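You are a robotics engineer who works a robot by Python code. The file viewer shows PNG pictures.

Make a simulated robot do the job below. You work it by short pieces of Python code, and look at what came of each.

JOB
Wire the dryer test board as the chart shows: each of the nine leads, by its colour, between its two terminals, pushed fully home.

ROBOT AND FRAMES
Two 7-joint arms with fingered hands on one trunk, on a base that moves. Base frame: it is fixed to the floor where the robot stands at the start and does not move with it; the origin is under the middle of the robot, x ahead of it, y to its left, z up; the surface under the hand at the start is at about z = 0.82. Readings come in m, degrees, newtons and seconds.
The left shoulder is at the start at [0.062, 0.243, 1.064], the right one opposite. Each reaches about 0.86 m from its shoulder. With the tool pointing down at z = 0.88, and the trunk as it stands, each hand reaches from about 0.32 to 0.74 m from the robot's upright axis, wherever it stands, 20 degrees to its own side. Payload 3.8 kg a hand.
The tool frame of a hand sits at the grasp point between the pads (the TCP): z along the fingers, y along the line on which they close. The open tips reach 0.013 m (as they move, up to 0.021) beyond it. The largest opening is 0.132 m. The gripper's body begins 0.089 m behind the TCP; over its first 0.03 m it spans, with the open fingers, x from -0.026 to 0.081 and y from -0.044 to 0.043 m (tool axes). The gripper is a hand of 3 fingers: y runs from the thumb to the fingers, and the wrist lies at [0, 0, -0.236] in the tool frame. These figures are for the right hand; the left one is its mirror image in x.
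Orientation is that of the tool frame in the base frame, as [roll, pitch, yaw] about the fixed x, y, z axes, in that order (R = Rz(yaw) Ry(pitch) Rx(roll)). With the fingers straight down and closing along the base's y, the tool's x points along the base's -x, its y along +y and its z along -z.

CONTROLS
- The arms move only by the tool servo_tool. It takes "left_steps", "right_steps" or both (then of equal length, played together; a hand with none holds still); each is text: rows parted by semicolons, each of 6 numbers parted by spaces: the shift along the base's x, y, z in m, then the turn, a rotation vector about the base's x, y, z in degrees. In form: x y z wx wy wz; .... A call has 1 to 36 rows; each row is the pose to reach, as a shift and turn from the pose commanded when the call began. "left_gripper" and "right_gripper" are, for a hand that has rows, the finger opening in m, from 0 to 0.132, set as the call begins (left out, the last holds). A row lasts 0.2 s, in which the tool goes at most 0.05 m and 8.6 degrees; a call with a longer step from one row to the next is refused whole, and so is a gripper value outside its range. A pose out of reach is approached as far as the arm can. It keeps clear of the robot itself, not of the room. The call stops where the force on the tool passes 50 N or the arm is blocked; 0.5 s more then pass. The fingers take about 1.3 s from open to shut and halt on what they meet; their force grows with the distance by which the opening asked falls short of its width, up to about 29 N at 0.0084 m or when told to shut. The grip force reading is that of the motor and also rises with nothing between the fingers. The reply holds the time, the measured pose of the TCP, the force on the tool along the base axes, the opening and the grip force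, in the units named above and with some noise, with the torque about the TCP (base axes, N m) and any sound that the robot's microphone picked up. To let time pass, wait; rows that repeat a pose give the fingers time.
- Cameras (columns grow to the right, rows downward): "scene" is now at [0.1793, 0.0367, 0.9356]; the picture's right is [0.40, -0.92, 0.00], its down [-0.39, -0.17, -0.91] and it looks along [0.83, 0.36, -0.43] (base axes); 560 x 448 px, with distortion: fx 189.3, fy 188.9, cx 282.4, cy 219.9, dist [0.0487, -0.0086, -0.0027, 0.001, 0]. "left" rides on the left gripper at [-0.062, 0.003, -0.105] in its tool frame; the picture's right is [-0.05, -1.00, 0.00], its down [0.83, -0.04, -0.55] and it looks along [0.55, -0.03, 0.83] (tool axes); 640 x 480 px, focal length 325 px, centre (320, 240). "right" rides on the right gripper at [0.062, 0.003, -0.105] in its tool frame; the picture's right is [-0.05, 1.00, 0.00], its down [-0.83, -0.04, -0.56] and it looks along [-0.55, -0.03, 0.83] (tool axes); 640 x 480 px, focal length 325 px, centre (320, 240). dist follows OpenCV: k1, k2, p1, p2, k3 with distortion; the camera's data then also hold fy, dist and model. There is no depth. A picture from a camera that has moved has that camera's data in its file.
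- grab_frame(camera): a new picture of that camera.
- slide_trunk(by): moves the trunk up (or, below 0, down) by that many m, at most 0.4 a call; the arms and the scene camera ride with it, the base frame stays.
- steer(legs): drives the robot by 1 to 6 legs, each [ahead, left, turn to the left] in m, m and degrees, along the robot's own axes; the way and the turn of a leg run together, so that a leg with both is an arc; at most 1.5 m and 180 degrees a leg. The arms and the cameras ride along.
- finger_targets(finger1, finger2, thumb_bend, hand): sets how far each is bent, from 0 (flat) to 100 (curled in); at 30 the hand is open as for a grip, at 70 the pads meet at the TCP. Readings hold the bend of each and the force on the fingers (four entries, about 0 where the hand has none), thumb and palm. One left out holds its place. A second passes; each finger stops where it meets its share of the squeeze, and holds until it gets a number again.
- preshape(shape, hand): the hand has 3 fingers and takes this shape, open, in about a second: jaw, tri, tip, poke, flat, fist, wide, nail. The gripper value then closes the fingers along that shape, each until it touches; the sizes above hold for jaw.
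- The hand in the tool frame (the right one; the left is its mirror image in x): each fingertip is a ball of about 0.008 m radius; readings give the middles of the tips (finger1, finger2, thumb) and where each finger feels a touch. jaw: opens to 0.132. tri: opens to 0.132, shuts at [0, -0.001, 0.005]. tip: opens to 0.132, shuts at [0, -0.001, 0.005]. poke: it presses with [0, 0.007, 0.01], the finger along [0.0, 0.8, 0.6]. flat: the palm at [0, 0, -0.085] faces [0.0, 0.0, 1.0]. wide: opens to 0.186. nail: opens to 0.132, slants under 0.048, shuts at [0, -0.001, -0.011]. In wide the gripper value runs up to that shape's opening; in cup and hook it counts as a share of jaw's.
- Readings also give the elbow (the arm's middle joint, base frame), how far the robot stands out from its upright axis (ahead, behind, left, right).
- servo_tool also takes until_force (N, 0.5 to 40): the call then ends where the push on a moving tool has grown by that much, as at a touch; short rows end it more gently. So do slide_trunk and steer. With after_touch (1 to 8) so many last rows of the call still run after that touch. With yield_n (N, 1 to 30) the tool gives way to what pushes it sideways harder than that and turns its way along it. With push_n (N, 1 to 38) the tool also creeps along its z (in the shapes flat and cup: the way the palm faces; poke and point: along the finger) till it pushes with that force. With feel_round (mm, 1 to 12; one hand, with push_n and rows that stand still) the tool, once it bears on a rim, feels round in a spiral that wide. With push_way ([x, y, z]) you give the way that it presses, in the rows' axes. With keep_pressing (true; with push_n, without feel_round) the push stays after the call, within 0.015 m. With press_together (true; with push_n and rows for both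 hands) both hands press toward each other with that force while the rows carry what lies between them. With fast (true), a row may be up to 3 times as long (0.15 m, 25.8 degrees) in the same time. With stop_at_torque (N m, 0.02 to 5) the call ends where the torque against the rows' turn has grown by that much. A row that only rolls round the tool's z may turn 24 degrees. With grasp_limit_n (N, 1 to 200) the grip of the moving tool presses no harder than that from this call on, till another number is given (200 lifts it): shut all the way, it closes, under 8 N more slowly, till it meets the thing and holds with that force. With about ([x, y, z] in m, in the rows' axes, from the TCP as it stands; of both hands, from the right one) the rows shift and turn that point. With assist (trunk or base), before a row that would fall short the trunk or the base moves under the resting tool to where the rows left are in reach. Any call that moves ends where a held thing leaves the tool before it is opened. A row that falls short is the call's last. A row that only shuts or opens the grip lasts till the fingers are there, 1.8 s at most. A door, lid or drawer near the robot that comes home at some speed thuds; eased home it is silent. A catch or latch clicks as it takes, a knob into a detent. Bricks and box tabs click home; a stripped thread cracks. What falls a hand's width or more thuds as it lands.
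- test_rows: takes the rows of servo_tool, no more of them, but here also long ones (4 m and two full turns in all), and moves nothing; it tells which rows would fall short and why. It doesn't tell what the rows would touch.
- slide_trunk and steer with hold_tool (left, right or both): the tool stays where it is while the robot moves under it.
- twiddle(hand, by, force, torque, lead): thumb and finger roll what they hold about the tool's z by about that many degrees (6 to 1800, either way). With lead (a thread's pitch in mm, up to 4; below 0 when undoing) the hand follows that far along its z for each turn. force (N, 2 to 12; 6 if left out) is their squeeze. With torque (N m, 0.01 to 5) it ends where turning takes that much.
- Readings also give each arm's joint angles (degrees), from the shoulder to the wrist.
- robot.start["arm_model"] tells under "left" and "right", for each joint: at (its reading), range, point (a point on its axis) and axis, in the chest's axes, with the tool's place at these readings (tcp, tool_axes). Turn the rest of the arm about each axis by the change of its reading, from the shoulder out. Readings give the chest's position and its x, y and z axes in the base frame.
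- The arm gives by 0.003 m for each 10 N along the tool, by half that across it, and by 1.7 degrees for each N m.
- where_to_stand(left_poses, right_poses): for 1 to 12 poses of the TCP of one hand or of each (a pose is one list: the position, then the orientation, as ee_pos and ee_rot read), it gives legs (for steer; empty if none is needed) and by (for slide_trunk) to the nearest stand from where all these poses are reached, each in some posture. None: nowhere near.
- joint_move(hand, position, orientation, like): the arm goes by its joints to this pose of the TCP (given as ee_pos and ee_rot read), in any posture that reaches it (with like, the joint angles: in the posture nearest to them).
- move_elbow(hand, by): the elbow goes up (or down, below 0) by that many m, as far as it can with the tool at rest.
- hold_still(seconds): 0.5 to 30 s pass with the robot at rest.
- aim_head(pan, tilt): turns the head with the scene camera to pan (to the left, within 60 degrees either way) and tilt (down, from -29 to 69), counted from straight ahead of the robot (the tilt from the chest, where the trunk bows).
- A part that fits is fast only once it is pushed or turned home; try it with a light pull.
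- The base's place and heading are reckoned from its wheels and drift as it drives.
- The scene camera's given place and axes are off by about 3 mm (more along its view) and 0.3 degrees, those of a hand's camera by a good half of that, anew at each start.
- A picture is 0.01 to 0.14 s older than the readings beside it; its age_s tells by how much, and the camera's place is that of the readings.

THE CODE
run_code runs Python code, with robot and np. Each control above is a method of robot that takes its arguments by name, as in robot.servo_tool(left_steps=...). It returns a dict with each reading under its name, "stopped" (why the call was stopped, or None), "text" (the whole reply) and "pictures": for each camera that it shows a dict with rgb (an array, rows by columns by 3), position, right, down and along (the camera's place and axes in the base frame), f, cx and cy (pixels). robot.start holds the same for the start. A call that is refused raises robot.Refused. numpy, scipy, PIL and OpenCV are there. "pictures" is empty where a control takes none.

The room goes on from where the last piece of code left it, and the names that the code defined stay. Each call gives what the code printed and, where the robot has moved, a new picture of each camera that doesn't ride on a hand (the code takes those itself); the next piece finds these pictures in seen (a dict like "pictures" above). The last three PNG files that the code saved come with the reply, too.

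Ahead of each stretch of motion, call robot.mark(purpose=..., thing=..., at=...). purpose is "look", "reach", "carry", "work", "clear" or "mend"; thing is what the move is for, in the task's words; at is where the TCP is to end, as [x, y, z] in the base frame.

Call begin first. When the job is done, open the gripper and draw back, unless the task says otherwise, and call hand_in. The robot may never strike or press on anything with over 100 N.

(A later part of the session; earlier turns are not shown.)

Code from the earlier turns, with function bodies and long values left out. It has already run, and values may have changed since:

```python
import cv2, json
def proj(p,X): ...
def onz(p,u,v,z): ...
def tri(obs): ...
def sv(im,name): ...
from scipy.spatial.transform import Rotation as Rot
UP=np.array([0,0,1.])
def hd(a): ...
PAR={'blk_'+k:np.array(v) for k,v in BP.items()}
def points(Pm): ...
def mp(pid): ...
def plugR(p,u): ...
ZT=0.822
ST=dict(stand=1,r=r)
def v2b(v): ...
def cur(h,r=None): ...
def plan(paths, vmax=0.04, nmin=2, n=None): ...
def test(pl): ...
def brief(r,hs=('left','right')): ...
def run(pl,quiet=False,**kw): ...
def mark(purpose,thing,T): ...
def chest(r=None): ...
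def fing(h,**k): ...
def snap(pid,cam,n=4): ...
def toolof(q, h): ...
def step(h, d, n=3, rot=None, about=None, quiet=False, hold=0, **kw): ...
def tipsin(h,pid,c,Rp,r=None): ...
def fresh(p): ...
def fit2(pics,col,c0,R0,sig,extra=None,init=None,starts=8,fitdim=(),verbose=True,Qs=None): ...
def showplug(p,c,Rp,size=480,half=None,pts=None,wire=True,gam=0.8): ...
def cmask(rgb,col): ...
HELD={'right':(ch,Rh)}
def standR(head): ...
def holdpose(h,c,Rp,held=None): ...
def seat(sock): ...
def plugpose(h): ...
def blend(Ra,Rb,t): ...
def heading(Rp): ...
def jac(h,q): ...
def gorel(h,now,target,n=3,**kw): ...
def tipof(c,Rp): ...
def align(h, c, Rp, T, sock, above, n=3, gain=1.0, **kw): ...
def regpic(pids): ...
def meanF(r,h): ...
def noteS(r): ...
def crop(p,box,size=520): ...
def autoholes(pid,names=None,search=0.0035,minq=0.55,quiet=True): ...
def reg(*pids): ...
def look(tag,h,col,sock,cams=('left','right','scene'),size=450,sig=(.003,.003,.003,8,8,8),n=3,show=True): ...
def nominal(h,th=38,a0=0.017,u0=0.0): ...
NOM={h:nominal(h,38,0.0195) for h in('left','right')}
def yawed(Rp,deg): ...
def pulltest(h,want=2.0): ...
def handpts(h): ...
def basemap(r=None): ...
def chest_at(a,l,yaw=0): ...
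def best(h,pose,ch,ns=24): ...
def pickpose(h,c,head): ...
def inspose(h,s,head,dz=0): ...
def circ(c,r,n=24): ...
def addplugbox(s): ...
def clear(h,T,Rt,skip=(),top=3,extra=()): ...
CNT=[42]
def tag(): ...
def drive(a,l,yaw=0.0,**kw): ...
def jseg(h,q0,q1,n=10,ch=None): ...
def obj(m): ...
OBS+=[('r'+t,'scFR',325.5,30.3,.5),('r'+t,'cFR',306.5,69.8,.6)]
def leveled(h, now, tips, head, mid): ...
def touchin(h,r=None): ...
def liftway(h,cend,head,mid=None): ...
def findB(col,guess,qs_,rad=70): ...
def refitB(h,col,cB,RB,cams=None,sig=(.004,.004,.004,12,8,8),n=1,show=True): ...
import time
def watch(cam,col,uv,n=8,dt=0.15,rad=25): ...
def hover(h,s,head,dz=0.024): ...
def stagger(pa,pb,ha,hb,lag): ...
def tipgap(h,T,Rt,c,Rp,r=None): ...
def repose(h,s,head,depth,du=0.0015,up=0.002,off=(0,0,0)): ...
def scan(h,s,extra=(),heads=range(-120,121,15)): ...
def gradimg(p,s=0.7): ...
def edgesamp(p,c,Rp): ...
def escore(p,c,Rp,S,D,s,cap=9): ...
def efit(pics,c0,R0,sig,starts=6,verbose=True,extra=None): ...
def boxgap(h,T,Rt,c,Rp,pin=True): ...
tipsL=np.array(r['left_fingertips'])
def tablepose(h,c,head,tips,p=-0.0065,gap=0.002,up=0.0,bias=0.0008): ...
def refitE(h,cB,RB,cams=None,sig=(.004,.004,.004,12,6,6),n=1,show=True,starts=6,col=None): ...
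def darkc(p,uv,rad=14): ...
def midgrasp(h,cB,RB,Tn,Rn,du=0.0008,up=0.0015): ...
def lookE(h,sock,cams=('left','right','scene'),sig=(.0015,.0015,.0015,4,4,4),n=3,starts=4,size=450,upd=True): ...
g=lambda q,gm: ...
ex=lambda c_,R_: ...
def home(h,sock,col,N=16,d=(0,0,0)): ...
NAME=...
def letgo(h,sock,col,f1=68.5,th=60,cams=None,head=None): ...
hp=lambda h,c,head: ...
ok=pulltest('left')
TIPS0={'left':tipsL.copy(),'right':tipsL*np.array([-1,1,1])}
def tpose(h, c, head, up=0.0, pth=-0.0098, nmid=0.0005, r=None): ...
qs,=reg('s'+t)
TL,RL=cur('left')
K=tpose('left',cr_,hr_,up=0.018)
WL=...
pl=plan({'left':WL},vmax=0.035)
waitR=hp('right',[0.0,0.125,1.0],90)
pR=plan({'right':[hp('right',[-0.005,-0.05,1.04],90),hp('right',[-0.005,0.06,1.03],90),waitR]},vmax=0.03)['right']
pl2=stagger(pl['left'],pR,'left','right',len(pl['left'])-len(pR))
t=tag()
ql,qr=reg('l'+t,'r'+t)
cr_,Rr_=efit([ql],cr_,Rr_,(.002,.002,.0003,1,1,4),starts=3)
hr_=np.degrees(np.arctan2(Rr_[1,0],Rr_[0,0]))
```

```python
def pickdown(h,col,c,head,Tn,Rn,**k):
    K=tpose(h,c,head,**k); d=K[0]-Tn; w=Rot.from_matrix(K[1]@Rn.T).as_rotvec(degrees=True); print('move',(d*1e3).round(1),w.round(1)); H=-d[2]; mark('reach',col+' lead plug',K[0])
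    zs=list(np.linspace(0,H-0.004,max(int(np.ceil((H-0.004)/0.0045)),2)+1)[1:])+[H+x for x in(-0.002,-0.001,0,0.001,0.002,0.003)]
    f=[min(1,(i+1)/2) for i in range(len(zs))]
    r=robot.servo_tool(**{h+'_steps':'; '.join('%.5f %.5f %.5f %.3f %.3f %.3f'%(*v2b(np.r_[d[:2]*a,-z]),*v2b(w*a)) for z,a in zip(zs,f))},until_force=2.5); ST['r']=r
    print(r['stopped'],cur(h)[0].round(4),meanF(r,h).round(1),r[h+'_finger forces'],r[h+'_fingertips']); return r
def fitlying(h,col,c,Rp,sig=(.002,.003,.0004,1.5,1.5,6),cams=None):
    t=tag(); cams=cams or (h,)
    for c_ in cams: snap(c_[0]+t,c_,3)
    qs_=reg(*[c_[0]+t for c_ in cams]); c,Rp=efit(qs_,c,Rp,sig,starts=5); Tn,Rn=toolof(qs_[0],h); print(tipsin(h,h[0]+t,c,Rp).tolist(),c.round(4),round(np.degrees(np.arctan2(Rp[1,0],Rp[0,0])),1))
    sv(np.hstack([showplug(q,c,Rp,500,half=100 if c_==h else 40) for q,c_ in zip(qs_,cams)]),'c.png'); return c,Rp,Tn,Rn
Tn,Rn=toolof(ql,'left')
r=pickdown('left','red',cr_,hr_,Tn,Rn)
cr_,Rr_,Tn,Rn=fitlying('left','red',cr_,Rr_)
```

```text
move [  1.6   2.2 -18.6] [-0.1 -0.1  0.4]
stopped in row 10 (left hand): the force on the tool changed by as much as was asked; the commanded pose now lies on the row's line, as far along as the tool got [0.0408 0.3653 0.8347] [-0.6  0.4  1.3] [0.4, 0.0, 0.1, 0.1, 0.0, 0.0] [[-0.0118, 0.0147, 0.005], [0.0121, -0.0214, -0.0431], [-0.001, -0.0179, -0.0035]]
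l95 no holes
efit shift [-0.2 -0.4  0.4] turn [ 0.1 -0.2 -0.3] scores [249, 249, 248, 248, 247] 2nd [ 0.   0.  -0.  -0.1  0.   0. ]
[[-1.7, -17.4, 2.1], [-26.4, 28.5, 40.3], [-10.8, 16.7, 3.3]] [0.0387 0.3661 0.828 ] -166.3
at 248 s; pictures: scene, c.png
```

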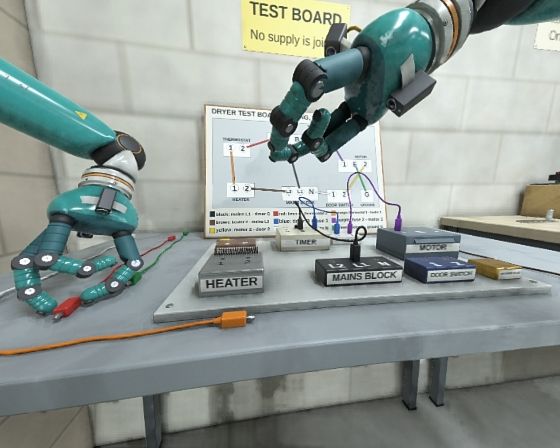

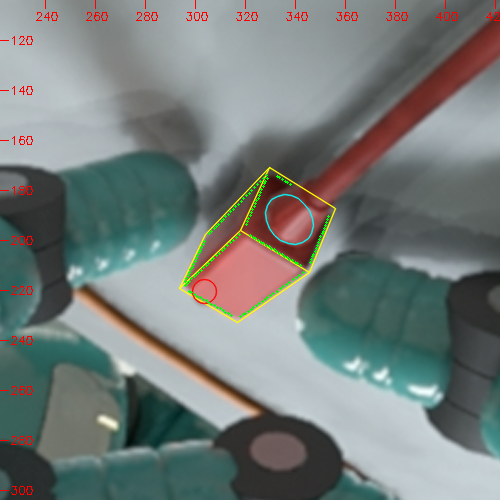

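```python
r=fing('left',finger1=82,thumb_bend=62)
cr_,Rr_,Tn,Rn=fitlying('left','red',cr_,Rr_,sig=(.002,.003,.001,8,4,8),cams=('left','right')); HELD['left']=(Rn.T@(cr_-Tn),Rn.T@Rr_); print(touchin('left'))
```

```text
t 248.9 stopped: None {}
  left map [0.04   0.3645 0.8349] z [-0.59 -0.06 -0.81] F [-0.7 -0.  -0.1] gap 0.0096 grip 9.3 bend [72.0, 100.0, 61.0] ff [9.5, 0.0, 0.1, 0.1, 8.5, 0.0]
     tips [[-0.0124, 0.0057, 0.0021], [0.0121, -0.0214, -0.0431], [-0.0006, -0.0165, -0.0048]] q [124.4, 60.6, -112.2, 86.2, -44.0, 88.2, -10.3] {'left_touch': [[-0.0089, 0.0007, 0.0025], None, [-0.0043, -0.0106, 0.0015]]}
l96 no holes
r96 holes [('h1', 0.75), ('s2', 0.72), ('s1', 0.73)] shift mm [ 0.8 -1. ]
efit shift [-0.9  2.3  0.9] turn [2.  0.3 0.7] scores [208, 208, 208, 206, 173] 2nd [-0.1  0.   0.   0.   0.   0.1]
[[-5.6, -11.8, 1.2], [-24.6, 28.0, 39.0], [-9.0, 13.9, 4.3]] [0.0401 0.3641 0.8288] -165.7
[[-4.5, -5.8, 0.7], None, [-5.8, 6.4, -0.4]]
at 249 s; pictures: scene, c.png
```

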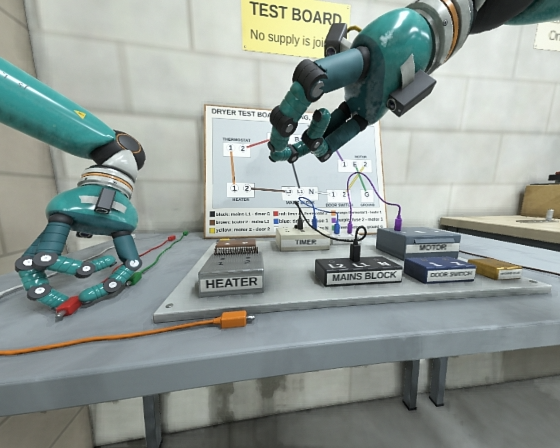

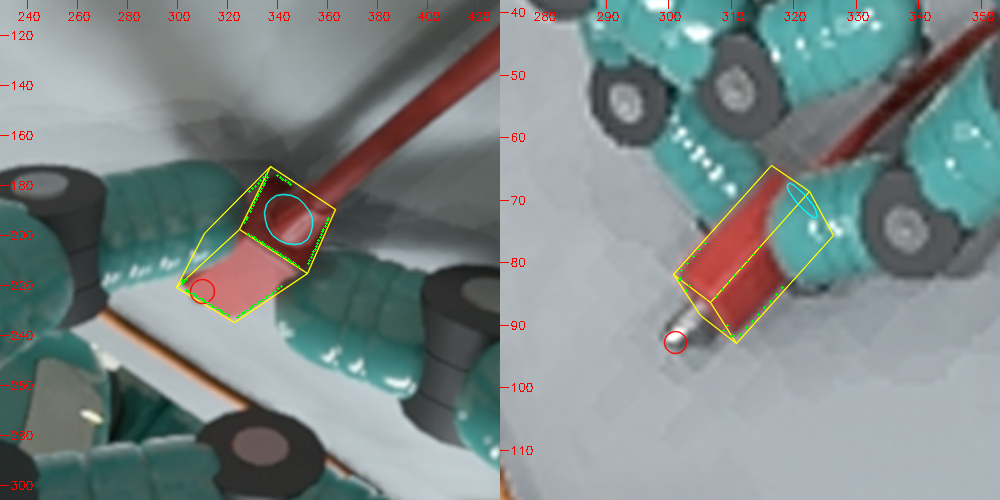

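```python
c0,R0=plugpose('left'); R1=standR(10)
W=[holdpose('left',c0+[0,0,0.018],R0),holdpose('left',[0.06,0.375,0.92],blend(R0,R1,.12)),holdpose('left',[0.11,0.39,1.03],blend(R0,R1,.5)),holdpose('left',[0.145,0.39,1.14],blend(R0,R1,.9)),holdpose('left',[0.12,0.35,1.235],standR(-10)),holdpose('left',[0.06,0.27,1.265],standR(-35))]
WR=[hp('right',np.array([0.06,0.27,1.0])+hd(-35)*0.04-hd(62)*0.095,62)]
pl=plan({'left':W,'right':WR},vmax=0.03); print(len(pl['left']),test(pl))
print(best('right',hp('right',np.array([0.06,0.27,1.0])+hd(-35)*0.04,62),chest()),best('left',W[-1],chest()))
for hr in(-30,-20,-10,0): print(hr,clear('right',*inspose('right','tA',hr),top=3),best('right',inspose('right','tA',hr),chest()))
```

```text
22 every row is in reach
left fingertips at the last pose, as now bent (base frame): [[0.425, 0.534, 1.271], [0.372, 0.518, 1.291], [0.41, 0.514, 1.273]]
right fingertips at the last pose, as now bent (base frame): [[0.434, 0.409, 1.003], [0.378, 0.393, 1.026], [0.405, 0.423, 1.008]]
(19, [95, 41, -41, 124, -125, 80, -24], 1.0) (26, [141, 79, -48, 116, -82, 89, -13], 1.24)
-30 [('timer/f2m', 10), ('plug_tC/f1', 12), ('wire_tC/f1', 16)] (24, [132, 30, -109, 87, -114, 91, 62], 1.16)
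-20 [('timer/f2m', 10), ('plug_tC/f1', 10), ('wire_tC/f1', 15)] (27, [131, 36, -107, 96, -122, 87, 58], 1.16)
-10 [('plug_tC/f1', 8), ('timer/f2m', 10), ('wire_tC/f1', 12)] (34, [132, 41, -109, 103, -127, 81, 55], 1.17)
0 [('plug_tC/f1', 4), ('wire_tC/f1', 8), ('timer/f2m', 10)] (29, [129, 47, -106, 109, -135, 76, 49], 1.17)
at 249 s; pictures: scene
```

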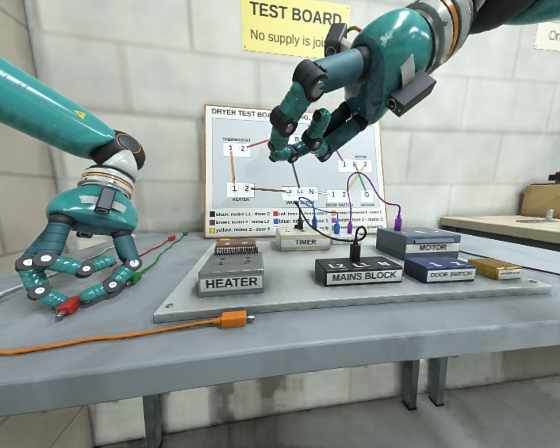

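```python
pl=plan({'left':W,'right':WR},vmax=0.026)
mark('carry','red lead',W[-1][0])
r=run(pl)
mark('reach','hanging plug of the red lead',[0.09,0.245,1.0])
r=fing('right',finger1=65,thumb_bend=58)
r=robot.hold_still(seconds=1.5); ST['r']=r; brief(r,['left'])
t=tag()
for c_ in ('right','left','scene'): snap(c_[0]+t,c_,1)
qr,ql,qs=reg('r'+t,'l'+t,'s'+t)
sv(np.hstack([np.asarray(qr['rgb']).astype(np.uint8),np.asarray(ql['rgb']).astype(np.uint8)]),'a.png')
```

```text
t 254.2 stopped: None {"left joints allow a turn about the tool's z of": [150.0, -190.0], "right joints allow a turn about the tool's z of": [220.0, -200.0]}
  >> left joints allow a turn about the tool's z of: [150.0, -190.0]
  >> right joints allow a turn about the tool's z of: [220.0, -200.0]
  left map [0.0554 0.274  1.2646] z [ 0.7  -0.38 -0.6 ] F [ 0.1  0.7 -1.1] gap 0.0095 grip 8.1 bend [72.0, 100.0, 61.0] ff [8.3, 0.0, 0.1, 0.0, 8.2, 0.0]
     tips [[-0.0124, 0.0063, 0.0019], [0.0121, -0.0214, -0.0431], [-0.0005, -0.0148, -0.0042]] q [150.1, 82.4, -61.1, 116.8, -79.3, 81.7, -14.6] {'left_touch': [[-0.0087, 0.0003, 0.001], None, [-0.0043, -0.0109, 0.0005]]}
  right map [0.046  0.157  1.0012] z [ 0.49  0.62 -0.61] F [-0.4 -0.4 -1. ] gap 0.0175 grip 0.1 bend [68.0, 100.0, 61.0] ff [0.0, 0.0, 0.1, 0.0, 0.0, 0.1]
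     tips [[0.0118, 0.0107, 0.0049], [-0.0121, -0.0214, -0.0427], [0.0006, -0.0191, -0.0011]] q [115.2, 74.0, -68.6, 140.7, -116.3, 51.9, -8.7] {}
   off target mm [ 0.7 -0.3 -0.3] deg 0.3
   off target mm [-0.4 -1.8 -0. ] deg 0.49
t 255.2 stopped: None {}
  right map [0.0458 0.1572 1.0014] z [ 0.49  0.62 -0.61] F [0.  0.1 0.5] gap 0.0258 grip 0.1 bend [65.0, 100.0, 58.0] ff [0.0, 0.1, 0.1, 0.0, 0.0, 0.0]
     tips [[0.0125, 0.016, 0.0058], [-0.0121, -0.0214, -0.0427], [0.0001, -0.0226, -0.0015]] q [115.3, 73.9, -68.5, 140.7, -116.3, 51.9, -8.7] {}
t 256.7 stopped: None {}
  left map [0.0552 0.274  1.2645] z [ 0.7  -0.38 -0.6 ] F [ 0.5 -0.1  0.3] gap 0.0095 grip 8.1 bend [72.0, 100.0, 61.0] ff [8.2, 0.1, 0.0, 0.1, 8.3, 0.0]
     tips [[-0.0124, 0.0063, 0.0019], [0.0121, -0.0214, -0.0431], [-0.0005, -0.0148, -0.0042]] q [150.2, 82.4, -61.2, 116.8, -79.3, 81.7, -14.5] {'left_touch': [[-0.0092, 0.0008, 0.0009], None, [-0.0038, -0.0098, 0.0009]]}
r97 holes [('h2', 0.74), ('h1', 0.77), ('s2', 0.74), ('s1', 0.73)] shift mm [ 0.2 -1.8]
l97 holes [('m2', 0.68)] shift mm [-0.7  0.8]
s97 holes [('h2', 0.61), ('h1', 0.6)] shift mm [-1.5 -0.8]
at 257 s; pictures: scene, a.png
```

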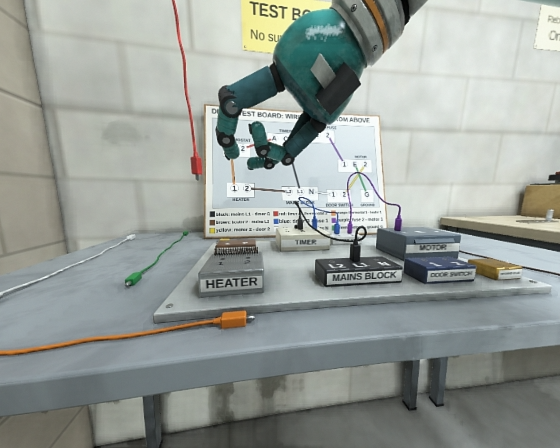

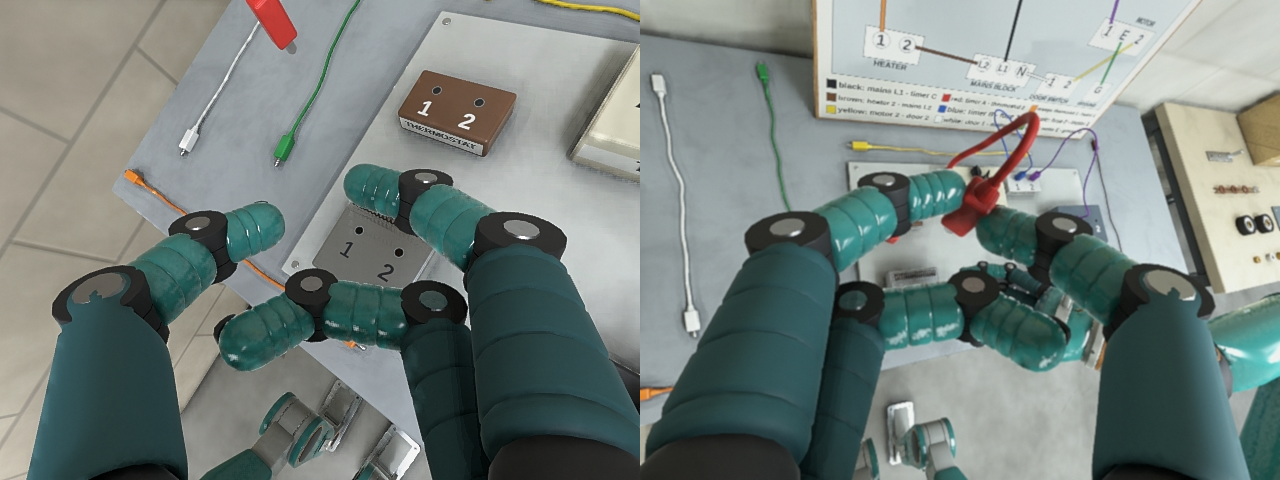

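```python
XB,e=tri([(qr,272,18),(qs,196,166)]); print(XB,e)
cB,RB,Tn,Rn=refitE('right',XB,standR(62),cams=('right','scene'),sig=(.004,.005,.005,25,8,8),col='red',show=True)
```

```text
[0.11893995 0.24077635 1.00205109] [array([-0.2, -0.1]), array([0.06, 0.05])]
r98 holes [('h2', 0.73), ('h1', 0.77), ('s2', 0.74), ('s1', 0.73)] shift mm [ 0.2 -1.9]
s98 holes [('h2', 0.61), ('h1', 0.6)] shift mm [-1.5 -0.9]
red shift [ 0.8  0.8 -9.5] turn [ 0.2 -1.4  1.9] sd [0.7 0.9 0.9] [11.1  2.9  0.9] n [(42, 146), (47, 72)] rms 0.74 {}
efit shift [-0.3 -0.4  0.1] turn [-0.2  1.1 -0.1] scores [148, 148, 141, 140, 75, 75] 2nd [ 0.5 -0.   0.3  0.1 -0.6 -0. ]
 c [0.1237 0.2489 1.0015] head 62.1 axis [ 0.025 -0.021 -0.999] tips [[0.1, -6.5, 111.1], [-25.4, -56.8, 145.4], [-9.4, -46.4, 106.9]]
at 259 s; pictures: c.png
```

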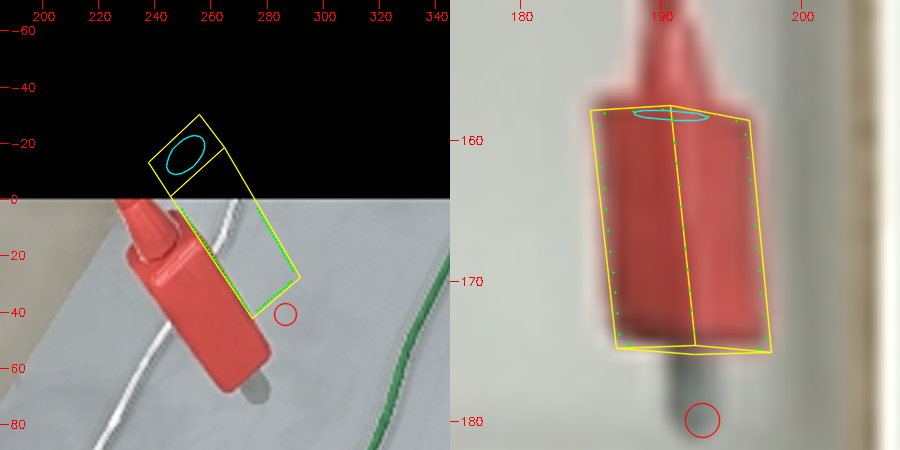

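```python
def plugblob(q,col,guess,rad):
    m=(cmask(q['rgb'],col)>0.5).astype(np.uint8); sc=q['f']/((guess-q['position'])@q['along']); k=max(int(sc*0.0075),3)
    m=cv2.morphologyEx(m,cv2.MORPH_OPEN,cv2.getStructuringElement(cv2.MORPH_ELLIPSE,(k,k))); n,lab,stt,cen=cv2.connectedComponentsWithStats(m); uv=proj(q,guess)
    c=[(np.hypot(*(cen[i]-uv)),i) for i in range(1,n) if np.hypot(*(cen[i]-uv))<rad*sc]
    return cen[min(c)[1]] if c else None
def trackB(h,col,cB,RB,cams=None,sig=(.003,.003,.003,12,6,6),rad=0.04,show=True):
    t=tag(); cams=cams or (h,'scene')
    for c_ in cams: snap(c_[0]+t,c_,1)
    qs_=reg(*[c_[0]+t for c_ in cams]); ob=[(q,*b) for q in qs_ for b in [plugblob(q,col,cB,rad)] if b is not None]
    if len(ob)>=2: cB,e=tri(ob); print(' blob',cB.round(4),e)
    c,Rp=fit2(qs_,col,cB,RB,sig,starts=4); c,Rp=efit(qs_,c,Rp,np.array(sig)*0.6,starts=4); Tn,Rn=toolof(qs_[0],h)
    print(' c',c.round(4),'head',round(heading(Rp),1),'axis',Rp[:,0].round(3),'tips',tipsin(h,h[0]+t,c,Rp).tolist())
    if show: sv(np.hstack([showplug(q,c,Rp,450,half=80 if c_==h else None) for q,c_ in zip(qs_,cams)]),'c.png')
    return c,Rp,Tn,Rn
cB,RB,Tn,Rn=trackB('right','red',XB,standR(62),sig=(.003,.003,.003,25,8,8))
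```

```text
r99 holes [('h2', 0.74), ('h1', 0.77), ('s2', 0.74), ('s1', 0.73)] shift mm [ 0.2 -1.9]
s99 holes [('h2', 0.61), ('h1', 0.6)] shift mm [-1.5 -0.9]
 blob [0.1081 0.2433 1.0031] [array([0.82, 0.38]), array([-0.23, -0.21])]
red shift [ 2.7 -0.4 -1.2] turn [-7.2  0.5 -0.5] sd [0.2 0.  0.3] [0.7 1.2 0.3] n [(142, 146), (51, 76)] rms 0.23 {}
efit shift [ 0.1  0.3 -0.3] turn [ 0.  -2.6 -0.3] scores [325, 323, 318, 263] 2nd [-0.   0.   0.   0.1 -0.   0. ]
 c [0.1087 0.2447 1.0002] head 69.1 axis [-0.025 -0.03  -0.999] tips [[2.1, -7.7, 100.2], [-20.3, -62.9, 128.7], [-6.0, -47.1, 91.3]]
at 259 s; pictures: c.png
```

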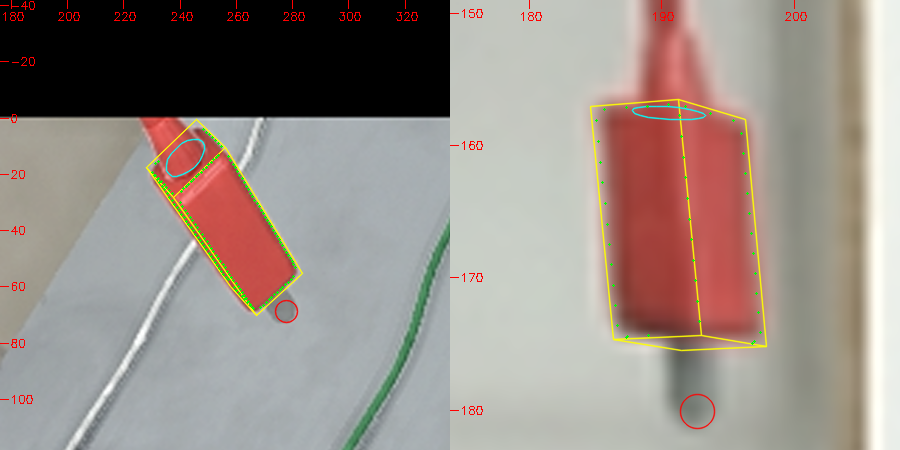

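```python
def pregrasp(h,cB,RB,Tn,Rn,back=0.028,n=6):
    G_=holdpose(h,cB,RB,NOM[h]); mark('reach','hanging plug',G_[0]); return gorel(h,(Tn,Rn),(G_[0]+RB[:,2]*back,G_[1]),n,quiet=True)
RB=plugR([-0.03,0.0,-1],-hd(69))
r=pregrasp('right',cB+[0.002,-0.001,0],RB,Tn,Rn,0.03); print(r['stopped'])
time.sleep(1.0)
cB,RB,Tn,Rn=trackB('right','red',cB,RB); c1=cB
time.sleep(0.3); cB,RB,Tn,Rn=trackB('right','red',cB,RB)
```

```text
move mm [53.  51.   0.1] turn [-0.1  1.4  6.8]
None
r100 holes [('s2', 0.66), ('s1', 0.7)] shift mm [ 0.7 -1.4]
s100 holes [('h2', 0.6), ('h1', 0.65)] shift mm [-1.9 -0.9]
 blob [0.1045 0.2452 1.0012] [array([1.46, 0.56]), array([-0.4, -0.3])]
red shift [ 1.8 -0.2 -0.4] turn [3.4 1.6 0.9] sd [0.3 0.1 0.2] [0.9 0.6 0.3] n [(130, 223), (41, 45)] rms 0.28 {}
efit shift [-0.   0.3 -0.2] turn [-3.3 -2.3  0.3] scores [324, 320, 310, 309] 2nd [ 0.1 -0.   0.4  0.7  1.   0.1]
 c [0.1047 0.2457 0.9995] head 68.9 axis [-0.015 -0.02  -1.   ] tips [[-2.2, 27.1, 30.9], [-26.5, -23.9, 65.1], [-11.0, -12.9, 26.6]]
r101 holes [('s2', 0.66), ('s1', 0.7)] shift mm [ 0.7 -1.4]
s101 holes [('G', 0.58), ('h2', 0.6), ('h1', 0.65)] shift mm [-1.8 -0.9]
 blob [0.1045 0.2452 1.0012] [array([1.49, 0.57]), array([-0.41, -0.31])]
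red shift [ 1.7 -0.2 -0.4] turn [ 3.3  2.3 -0.3] sd [0.3 0.1 0.2] [0.9 0.6 0.3] n [(130, 222), (41, 45)] rms 0.27 {}
efit shift [0.1 0.2 0.2] turn [-1.4  0.8  0.5] scores [307, 307, 307, 307] 2nd [ 0.   0.   0.  -0.1  0.   0. ]
 c [0.1046 0.2454 0.9993] head 66.9 axis [ 0.01   0.028 -1.   ] tips [[-3.9, 28.2, 29.5], [-30.3, -21.4, 64.1], [-12.7, -11.9, 26.0]]
at 260 s; pictures: scene, c.png
```

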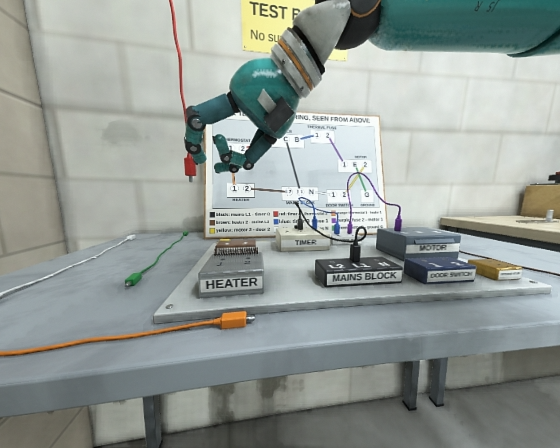

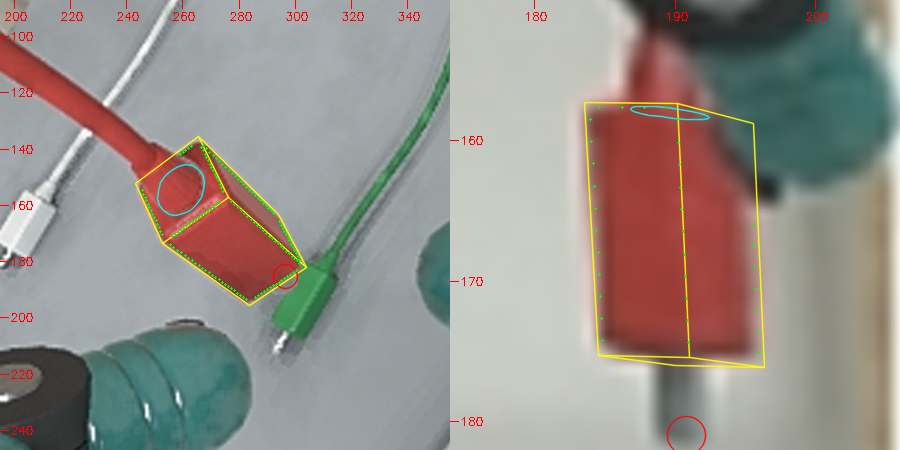

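```python
RB=plugR([0,0.0,-1],-hd(67.5)); cB=np.array([0.1062,0.2452,0.9996])
r=midgrasp('right',cB,RB,Tn,Rn,du=-0.001,up=0.001)
cB,RB,Tn,Rn=trackB('right','red',cB,RB,cams=('right',),sig=(.0015,.004,.004,8,4,4))
CL=np.array([[0.0120,0.008,0.002],[0,-0.0125,-0.002]])
def closedin(h,c,Rp,Tn,Rn): return (((CL*[1 if h=='right' else -1,1,1])@Rn.T+Tn-c)@Rp*1e3).round(1)
print(closedin('right',cB,RB,Tn,Rn))
```

```text
move [ 6.3 28.6 -0.7] [-0.1 -1.5 -1.2]
r102 holes [('h1', 0.59), ('s1', 0.7)] shift mm [ 0.3 -0.8]
red shift [ 1.1 -1.3  0.2] turn [ 0.8  0.8 -0.4] sd [1.  0.2 0.5] [1.  0.8 0.5] n [(125, 222)] rms 0.37 {}
efit shift [-2.8  0.9  1.6] turn [-2.1  0.8 -0.6] scores [276, 270, 269, 269] 2nd [ 2.3 -0.6 -1.5  0.7 -1.1  0.6]
 c [0.1051 0.2437 1.0013] head 68.9 axis [-0.004  0.032 -0.999] tips [[0.0, 22.7, 0.6], [-24.0, -29.7, 32.7], [-7.1, -17.5, -4.9]]
[[-4.4 15.   0.2]
 [-4.3 -9.  -0. ]]
at 262 s; pictures: scene, c.png
```

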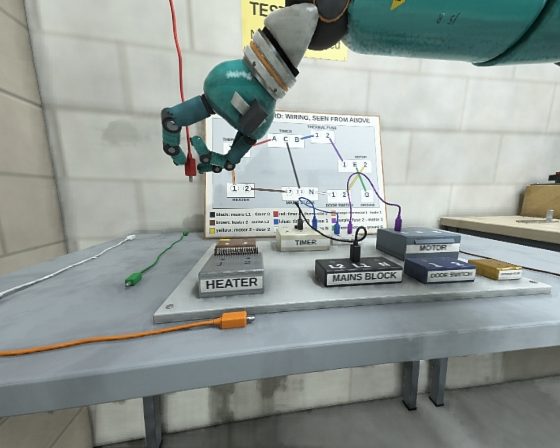

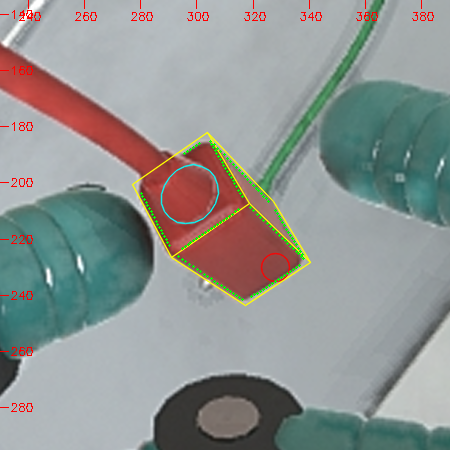

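```python
r=fing('right',finger1=81,thumb_bend=64)
cB,RB,Tn,Rn=refitE('right',np.array([cB[0],cB[1],0.9996]),RB,cams=('right','scene'),sig=(.0015,.003,.003,12,8,10),n=3,starts=6,col='red')
HELD['right']=(Rn.T@(cB-Tn),Rn.T@RB); print(touchin('right'))
for hr in(-30,-25,-20,-15,-10):
    P_=holdpose('right',seat('tA'),standR(hr)); print(hr,clear('right',*P_,top=3),best('right',P_,chest()))
```

```text
t 262.6 stopped: None {}
  right map [0.1046 0.2386 1.001 ] z [ 0.43  0.66 -0.61] F [ 0.1 -1.2 -0.1] gap 0.0077 grip 17.0 bend [72.0, 100.0, 65.0] ff [17.0, 0.0, 0.1, 0.0, 16.9, 0.1]
     tips [[0.0124, 0.0067, 0.001], [-0.0121, -0.0214, -0.0427], [-0.0001, -0.0132, -0.0011]] q [117.7, 58.2, -72.0, 121.0, -113.0, 48.2, -20.4] {'right_touch': [[0.0089, 0.0025, -0.0003], None, [0.003, -0.0076, -0.0012]]}
r103 holes [('h1', 0.6), ('s2', 0.66), ('s1', 0.68)] shift mm [ 0.5 -1.1]
s103 holes [('G', 0.55), ('h2', 0.6), ('h1', 0.66), ('s2', 0.55)] shift mm [-1.9 -0.8]
red shift [1.3 3.2 0.5] turn [3.8 0.3 6.9] sd [0.4 0.1 0.2] [2.  0.5 0.9] n [(64, 176), (27, 38)] rms 0.43 {}
efit shift [-0.5  0.3  0.4] turn [-3.3 -0.3  0.1] scores [186, 183, 182, 178, 176, 172] 2nd [-0.  -0.  -0.  -0.2 -0.  -0. ]
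 c [0.108  0.2416 0.9987] head 68.3 axis [ 0.108 -0.015 -0.994] tips [[-7.1, 11.1, -1.0], [-30.4, -29.7, 32.0], [-8.2, -12.5, -1.9]]
[[-7.4, 5.6, -0.1], None, [-8.1, -6.1, -0.9]]
-30 [('timer/f2m', 11), ('plug_tC/f1', 12), ('wire_tC/f1', 16)] (28, [133, 32, -109, 89, -114, 86, 66], 1.17)
-25 [('timer/f2m', 11), ('plug_tC/f1', 11), ('wire_tC/f1', 15)] (29, [131, 35, -107, 93, -119, 86, 64], 1.17)
-20 [('plug_tC/f1', 10), ('timer/f2m', 11), ('wire_tC/f1', 14)] (29, [129, 39, -104, 97, -124, 85, 61], 1.16)
-15 [('plug_tC/f1', 9), ('timer/f2m', 11), ('wire_tC/f1', 13)] (30, [127, 42, -101, 101, -128, 84, 57], 1.15)
-10 [('plug_tC/f1', 8), ('timer/f2m', 11), ('wire_tC/f1', 12)] (31, [123, 45, -96, 104, -132, 84, 52], 1.14)
at 263 s; pictures: scene, c.png
```

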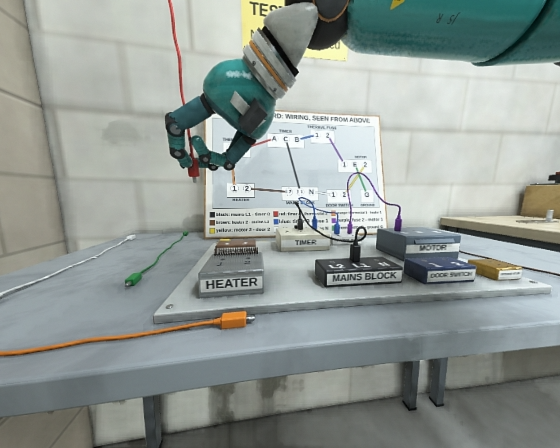

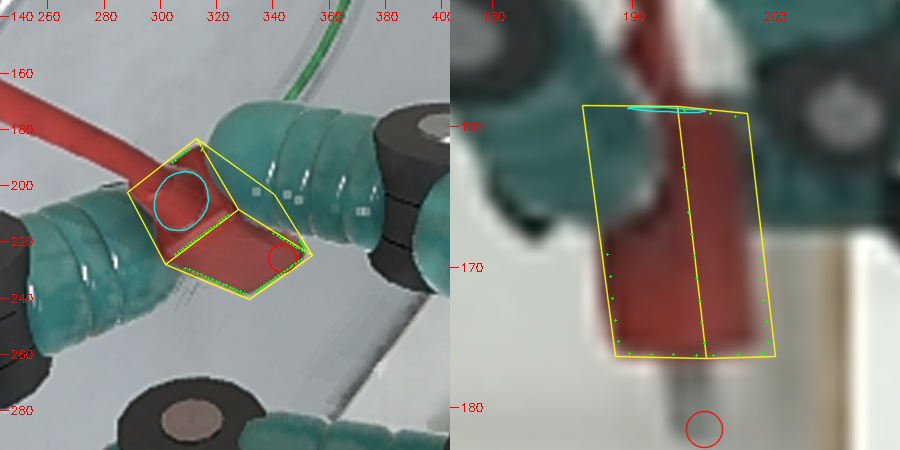

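```python
PR=hover('right','tA',-20,0.016); PL=holdpose('left',[0.22,0.235,1.03],standR(-78)); mid=(PR[0]+[-0.025,0.02,0.04],yawed(PR[1],10))
pl=plan({'right':[mid,PR],'left':[PL]},vmax=0.028); tx=test(pl); print(len(pl['left']),tx); print([clear('right',*p,top=1)[0] for p in pl['right']][-5:])
if tx.startswith('every'):
    mark('carry','red lead to timer A',PR[0]); r=run(pl)
    c,Rp,Tn,Rn=lookE('right','tA',cams=('right','left','scene'),sig=(.0015,.002,.0015,6,5,5),starts=6); t=str(CNT[0])
    sv(np.hstack([np.asarray(mp('r'+t)['rgb']).astype(np.uint8),np.asarray(mp('l'+t)['rgb']).astype(np.uint8)]),'a.png')
```

```text
14 every row is in reach
left fingertips at the last pose, as now bent (base frame): [[0.594, 0.511, 1.036], [0.544, 0.534, 1.056], [0.569, 0.506, 1.038]]
right fingertips at the last pose, as now bent (base frame): [[0.618, 0.336, 0.918], [0.596, 0.384, 0.942], [0.625, 0.359, 0.919]]
[('wire_tC/f1', 79), ('wire_tC/f1', 56), ('wire_tC/f1', 32), ('wire_tC/f1', 19), ('wire_tC/f1', 14)]
t 265.9 stopped: None {"left joints allow a turn about the tool's z of": [80.0, -320.0], "right joints allow a turn about the tool's z of": [150.0, -240.0]}
  >> left joints allow a turn about the tool's z of: [80.0, -320.0]
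  >> right joints allow a turn about the tool's z of: [150.0, -240.0]
  right map [0.2384 0.0783 0.9128] z [ 0.68 -0.34 -0.64] F [-0.1 -0.2  0.6] gap 0.0078 grip 17.4 bend [71.0, 100.0, 66.0] ff [17.7, 0.1, 0.1, 0.0, 17.7, 0.0]
     tips [[0.0123, 0.0085, 0.001], [-0.0121, -0.0214, -0.0427], [-0.0005, -0.0107, -0.0011]] q [114.2, 40.4, -78.6, 97.6, -135.8, 101.1, 46.9] {'right_touch': [[0.0085, 0.0044, 0.0004], None, [0.0028, -0.0053, -0.0007]]}
  left map [0.2185 0.2432 1.0301] z [ 0.26 -0.76 -0.6 ] F [-0.4  0.3 -0.3] gap 0.0095 grip 8.4 bend [72.0, 100.0, 61.0] ff [8.3, 0.1, 0.0, 0.1, 8.3, 0.0]
     tips [[-0.0124, 0.0063, 0.0019], [0.0121, -0.0214, -0.0431], [-0.0005, -0.0148, -0.0042]] q [108.3, 71.4, -62.8, 90.4, -57.4, 53.0, -96.5] {'left_touch': [[-0.0094, 0.0013, 0.0013], None, [-0.0037, -0.0095, 0.0001]]}
   off target mm [ 0.1 -0.1 -1.1] deg 0.2
   off target mm [-0.6  1.5  0.2] deg 0.2
r104 no holes
l104 holes [('G', 0.68), ('tA', 0.71), ('s2', 0.92), ('s1', 0.93)] shift mm [-0.1 -0.4]
s104 holes [('h1', 0.62)] shift mm [-2.  -0.1]
efit shift [1.5 1.  0.7] turn [-4.2 -0.7 -4.1] scores [157, 154, 154, 151, 151, 150] 2nd [-0.2  0.   0.1 -0.   0.  -0. ]
  tip-hole mm [-0.4  0.8 14. ] prior [ 0.3 -0.2 15.4] axis [ 0.01   0.073 -0.997] head -16.0
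at 266 s; pictures: scene, f.png, a.png
```

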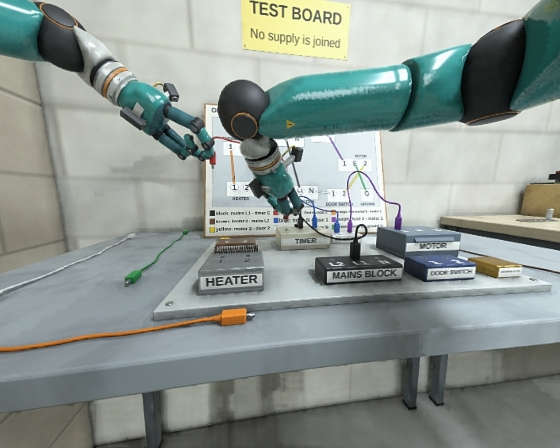

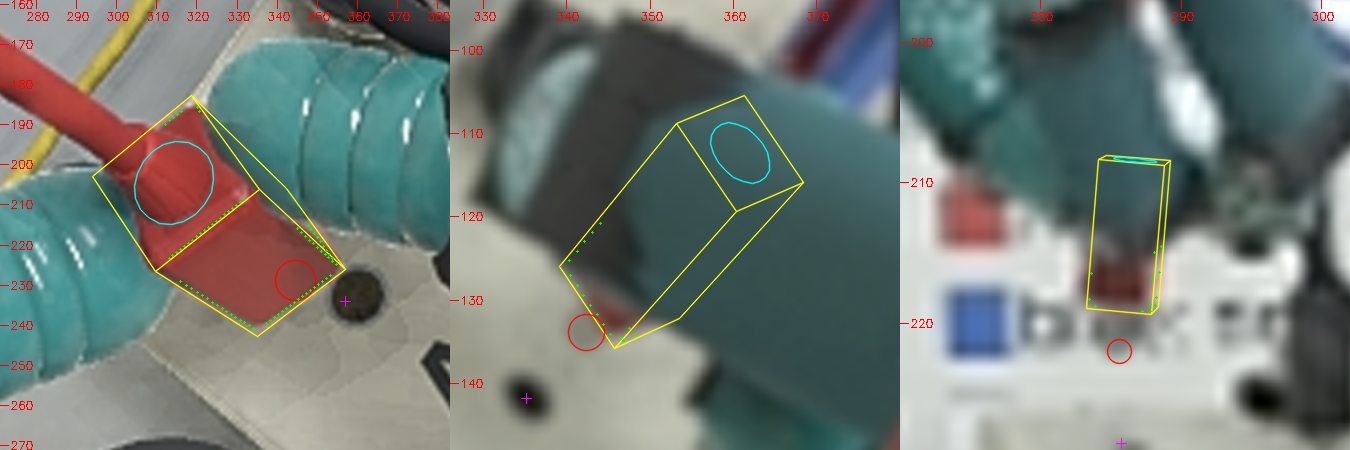

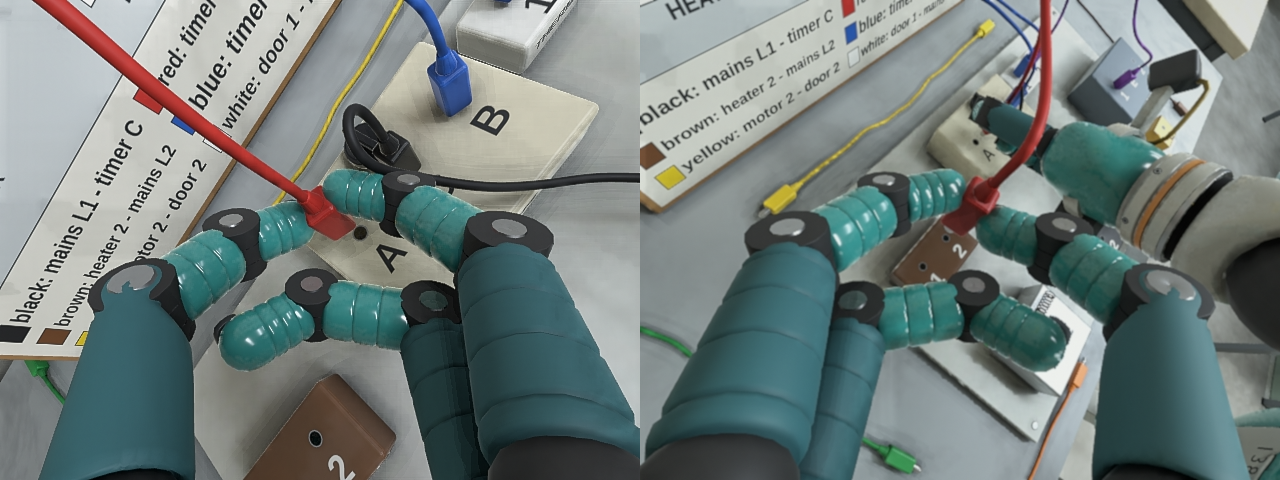

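```python
def addhole(pid,sock,uv=None):
    p=mp(pid); X=points(PAR)[sock]
    if uv is None:
        u0=proj(p,X); sc=p['f']/((X-p['position'])@p['along']); R=int(sc*0.006); g=np.asarray(p['rgb']).astype(float).mean(2); x0,y0=int(u0[0])-R,int(u0[1])-R; s=g[y0:y0+2*R+1,x0:x0+2*R+1]
        th=(np.percentile(s,8)+np.percentile(s,70))/2; m=cv2.morphologyEx((s<th).astype(np.uint8),cv2.MORPH_OPEN,np.ones((3,3),np.uint8)); n,lab,stt,cen=cv2.connectedComponentsWithStats(m)
        i=min(range(1,n),key=lambda i:np.hypot(*(cen[i]-R))); uv=cen[i]+[x0,y0]; print('hole',uv.round(1),'pred',u0.round(1),'area/expected',round(stt[i,4]/(np.pi*(sc*0.0028)**2),2))
    OBS[:]=[o for o in OBS if not(o[0]==pid and o[1]==sock)]; OBS.append((pid,sock,uv[0],uv[1],0.3)); regpic([pid]); return fresh(mp(pid))
def refit(h,sock,pids,c,Rp,sig=(.0015,.0015,.0015,4,4,4),starts=6,col=None):
    qs_=[fresh(mp(p)) for p in pids]; Tn,Rn=toolof(qs_[0],h); X=points(PAR)[sock]; c,Rp=Tn+Rn@HELD[h][0],Rn@HELD[h][1]
    if col: c,Rp=fit2(qs_,col,c,Rp,sig,starts=4); print('  colour fit',((tipof(c,Rp)-X)*1e3).round(1),Rp[:,0].round(3))
    c,Rp=efit(qs_,c,Rp,sig,starts=starts); print('  tip-hole mm',((tipof(c,Rp)-X)*1e3).round(1),'axis',Rp[:,0].round(3)); HELD[h]=(Rn.T@(c-Tn),Rn.T@Rp)
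    sv(np.hstack([showplug(q,c,Rp,450,half=56 if i==0 else None,pts=[X]) for i,q in enumerate(qs_)]),'f.png'); return c,Rp,Tn,Rn
addhole('r'+t,'tA')
c,Rp,Tn,Rn=refit('right','tA',['r'+t,'l'+t,'s'+t],c,Rp)
```

```text
hole [359.9 232.7] pred [356.9 233.9] area/expected 1.33
efit shift [-0.6  0.1  0.3] turn [ 0.8  0.  -0. ] scores [161, 160, 160, 160, 160, 120] 2nd [-0.  -0.1  0.   0.1 -0.   0. ]
  tip-hole mm [-0.  2. 15.] axis [ 0.011  0.074 -0.997]
at 266 s; pictures: f.png
```

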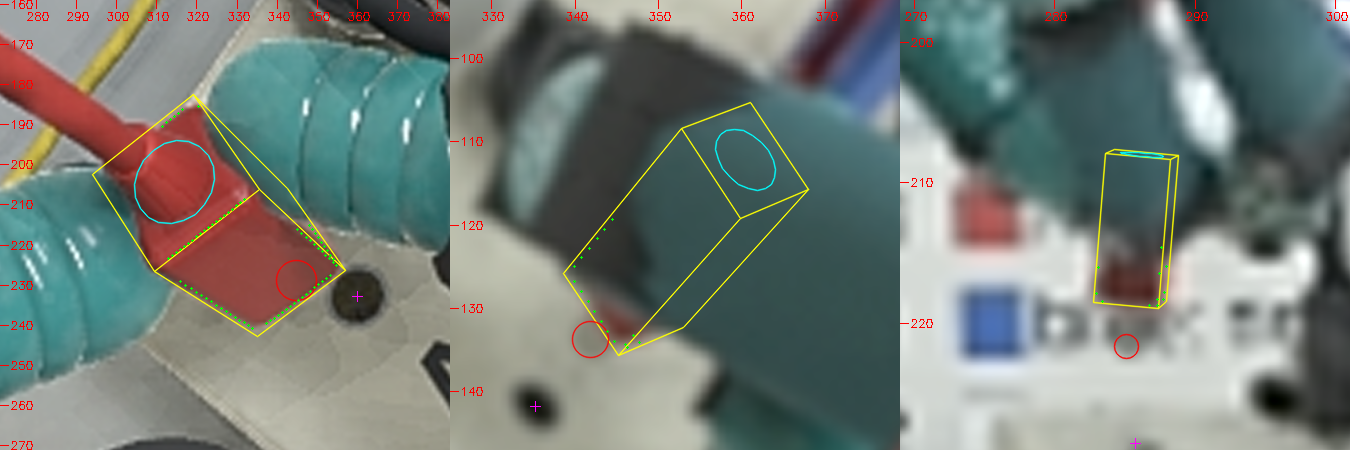

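```python
def enter(h,sock,col,c,Rp,Tn,f=3,cams=None):
    mark('carry','%s plug into %s'%(col,NAME[sock]),cur(h)[0]+(points(PAR)[sock]-tipof(c,Rp))+[0,0,-0.010])
    r=align(h,c,Rp,Tn,sock,0.003,quiet=True,n=4); z0=cur(h)[0][2]
    r=step(h,[0,0,-0.012],8,until_force=f,quiet=True); print('went down',round((z0-cur(h)[0][2])*1e3,1),str(r['stopped'])[:20],meanF(r,h).round(1),r[h+'_finger forces'],r[h+'_fingertips'])
    o='left' if h=='right' else 'right'
    out=lookE(h,sock,cams=cams or (h,o),sig=(.001,.001,.001,3,3,3),upd=False); print(touchin(h),clear(h,out[2]+[0,0,-0.008],out[3])); return out
c,Rp,Tn,Rn=enter('right','tA','red',c,Rp,Tn)
```

```text
align mm [  0.  -2. -12.] tilt [-4.3  0.7  0. ]
went down 5.8 stopped in row 6 (ri [0.8 0.2 0.2] [17.4, 0.0, 0.0, 0.1, 17.9, 0.0] [[0.0123, 0.0085, 0.001], [-0.0121, -0.0214, -0.0427], [-0.0005, -0.0107, -0.0011]]
r105 no holes
l105 holes [('s2', 0.93), ('s1', 0.93)] shift mm [-0.  -0.1]
efit shift [-0.2  0.3  0.2] turn [ 1.4 -0.9  0.7] scores [111, 72, 72, 66] 2nd [-0.2 -0.9 -0.  -0.4  0.2 -0.9]
  tip-hole mm [-1.3 -2.1 -2.6] prior [-0.6 -1.7 -2.8] axis [-0.02  -0.006 -1.   ] head -18.2
[[-8.0, 5.0, -1.2], None, [-8.3, -5.9, -0.9]] [('plug_tC/f1', 10), ('timer/f2m', 11), ('wire_tC/f1', 14)]
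at 269 s; pictures: scene, f.png
```

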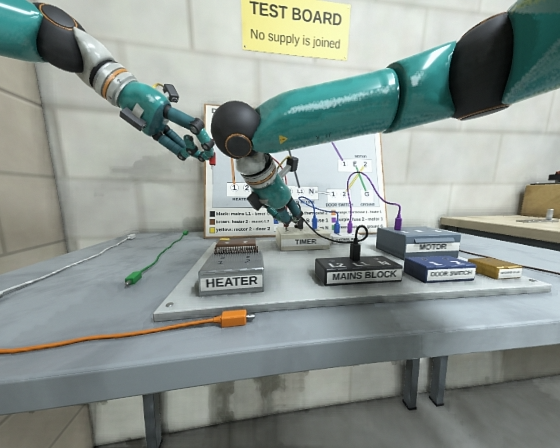

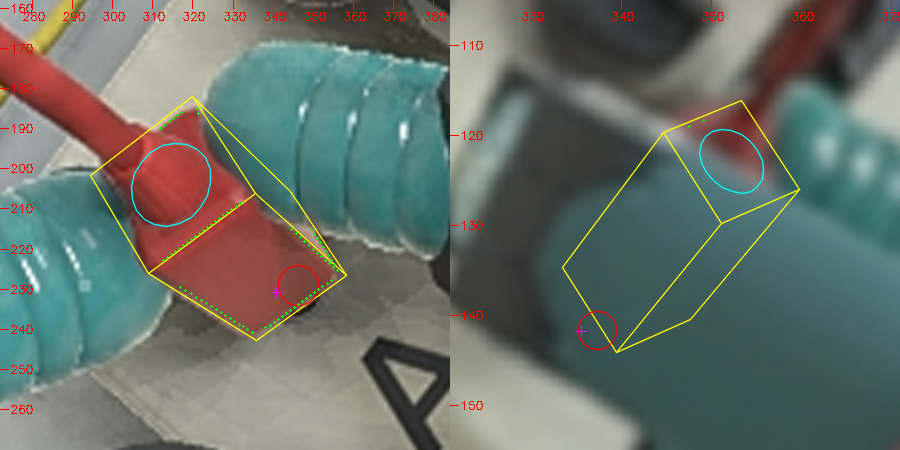

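```python
ok=home('right','tA','red')
if ok:
    mark('work','light pull on red plug in timer A',cur('right')[0]+[0,0,0.006]); ok=pulltest('right'); print(ok)
    if ok: c,Rp=letgo('right','tA','red',f1=68,th=60,cams=('right','scene'))
```

```text
push 16 down 7.8 z [0.2382 0.0776 0.8875] F [-0.5 -0.3 11.2] [21.3, 0.0, 0.0, 0.0, 20.1, 0.0] [0.0123, 0.0085, 0.001] [-0.0001, -0.0111, -0.0021] None ['heard: snap']
[[-7.9, 4.9, -0.7], None, [-7.8, -5.3, -1.3]]
pull [np.float64(11.2), (np.float64(9.2), np.float64(1.2), []), (np.float64(2.8), np.float64(-0.1), []), (np.float64(1.8), np.float64(-0.6), []), (np.float64(1.4), np.float64(-3.2), [])] rose 3.6
True
t 275.3 stopped: None {}
  right map [0.2394 0.0779 0.8933] z [ 0.68 -0.39 -0.62] F [ 0.2 -0.1  0.6] gap 0.0198 grip 0.2 bend [67.0, 100.0, 60.0] ff [0.0, 0.0, 0.0, 0.0, 0.0, 0.0]
     tips [[0.0117, 0.0126, 0.0047], [-0.0121, -0.0214, -0.0427], [0.0005, -0.0186, -0.0017]] q [116.2, 38.1, -85.4, 95.2, -134.8, 99.7, 48.1] {}
r106 holes [('s2', 0.67)] shift mm [-1.2 -0.4]
s106 holes [('d1', 0.6), ('h2', 0.64), ('h1', 0.65)] shift mm [-1.6 -0.3]
efit shift [-0.5  0.8 -1. ] turn [ 0.8 -3.1 -0.8] scores [248, 247, 247, 241, 241, 196, 194, 124] 2nd [ 0.1 -0.  -0.   0.2 -0.1  0. ]
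tip-hole [-0.4 -0.4 -9.5] head -18 [[-9.3, 13.8, -0.5], [-31.6, -35.5, 31.9], [-16.1, -19.1, -4.7]]
at 275 s; pictures: scene, c.png
```

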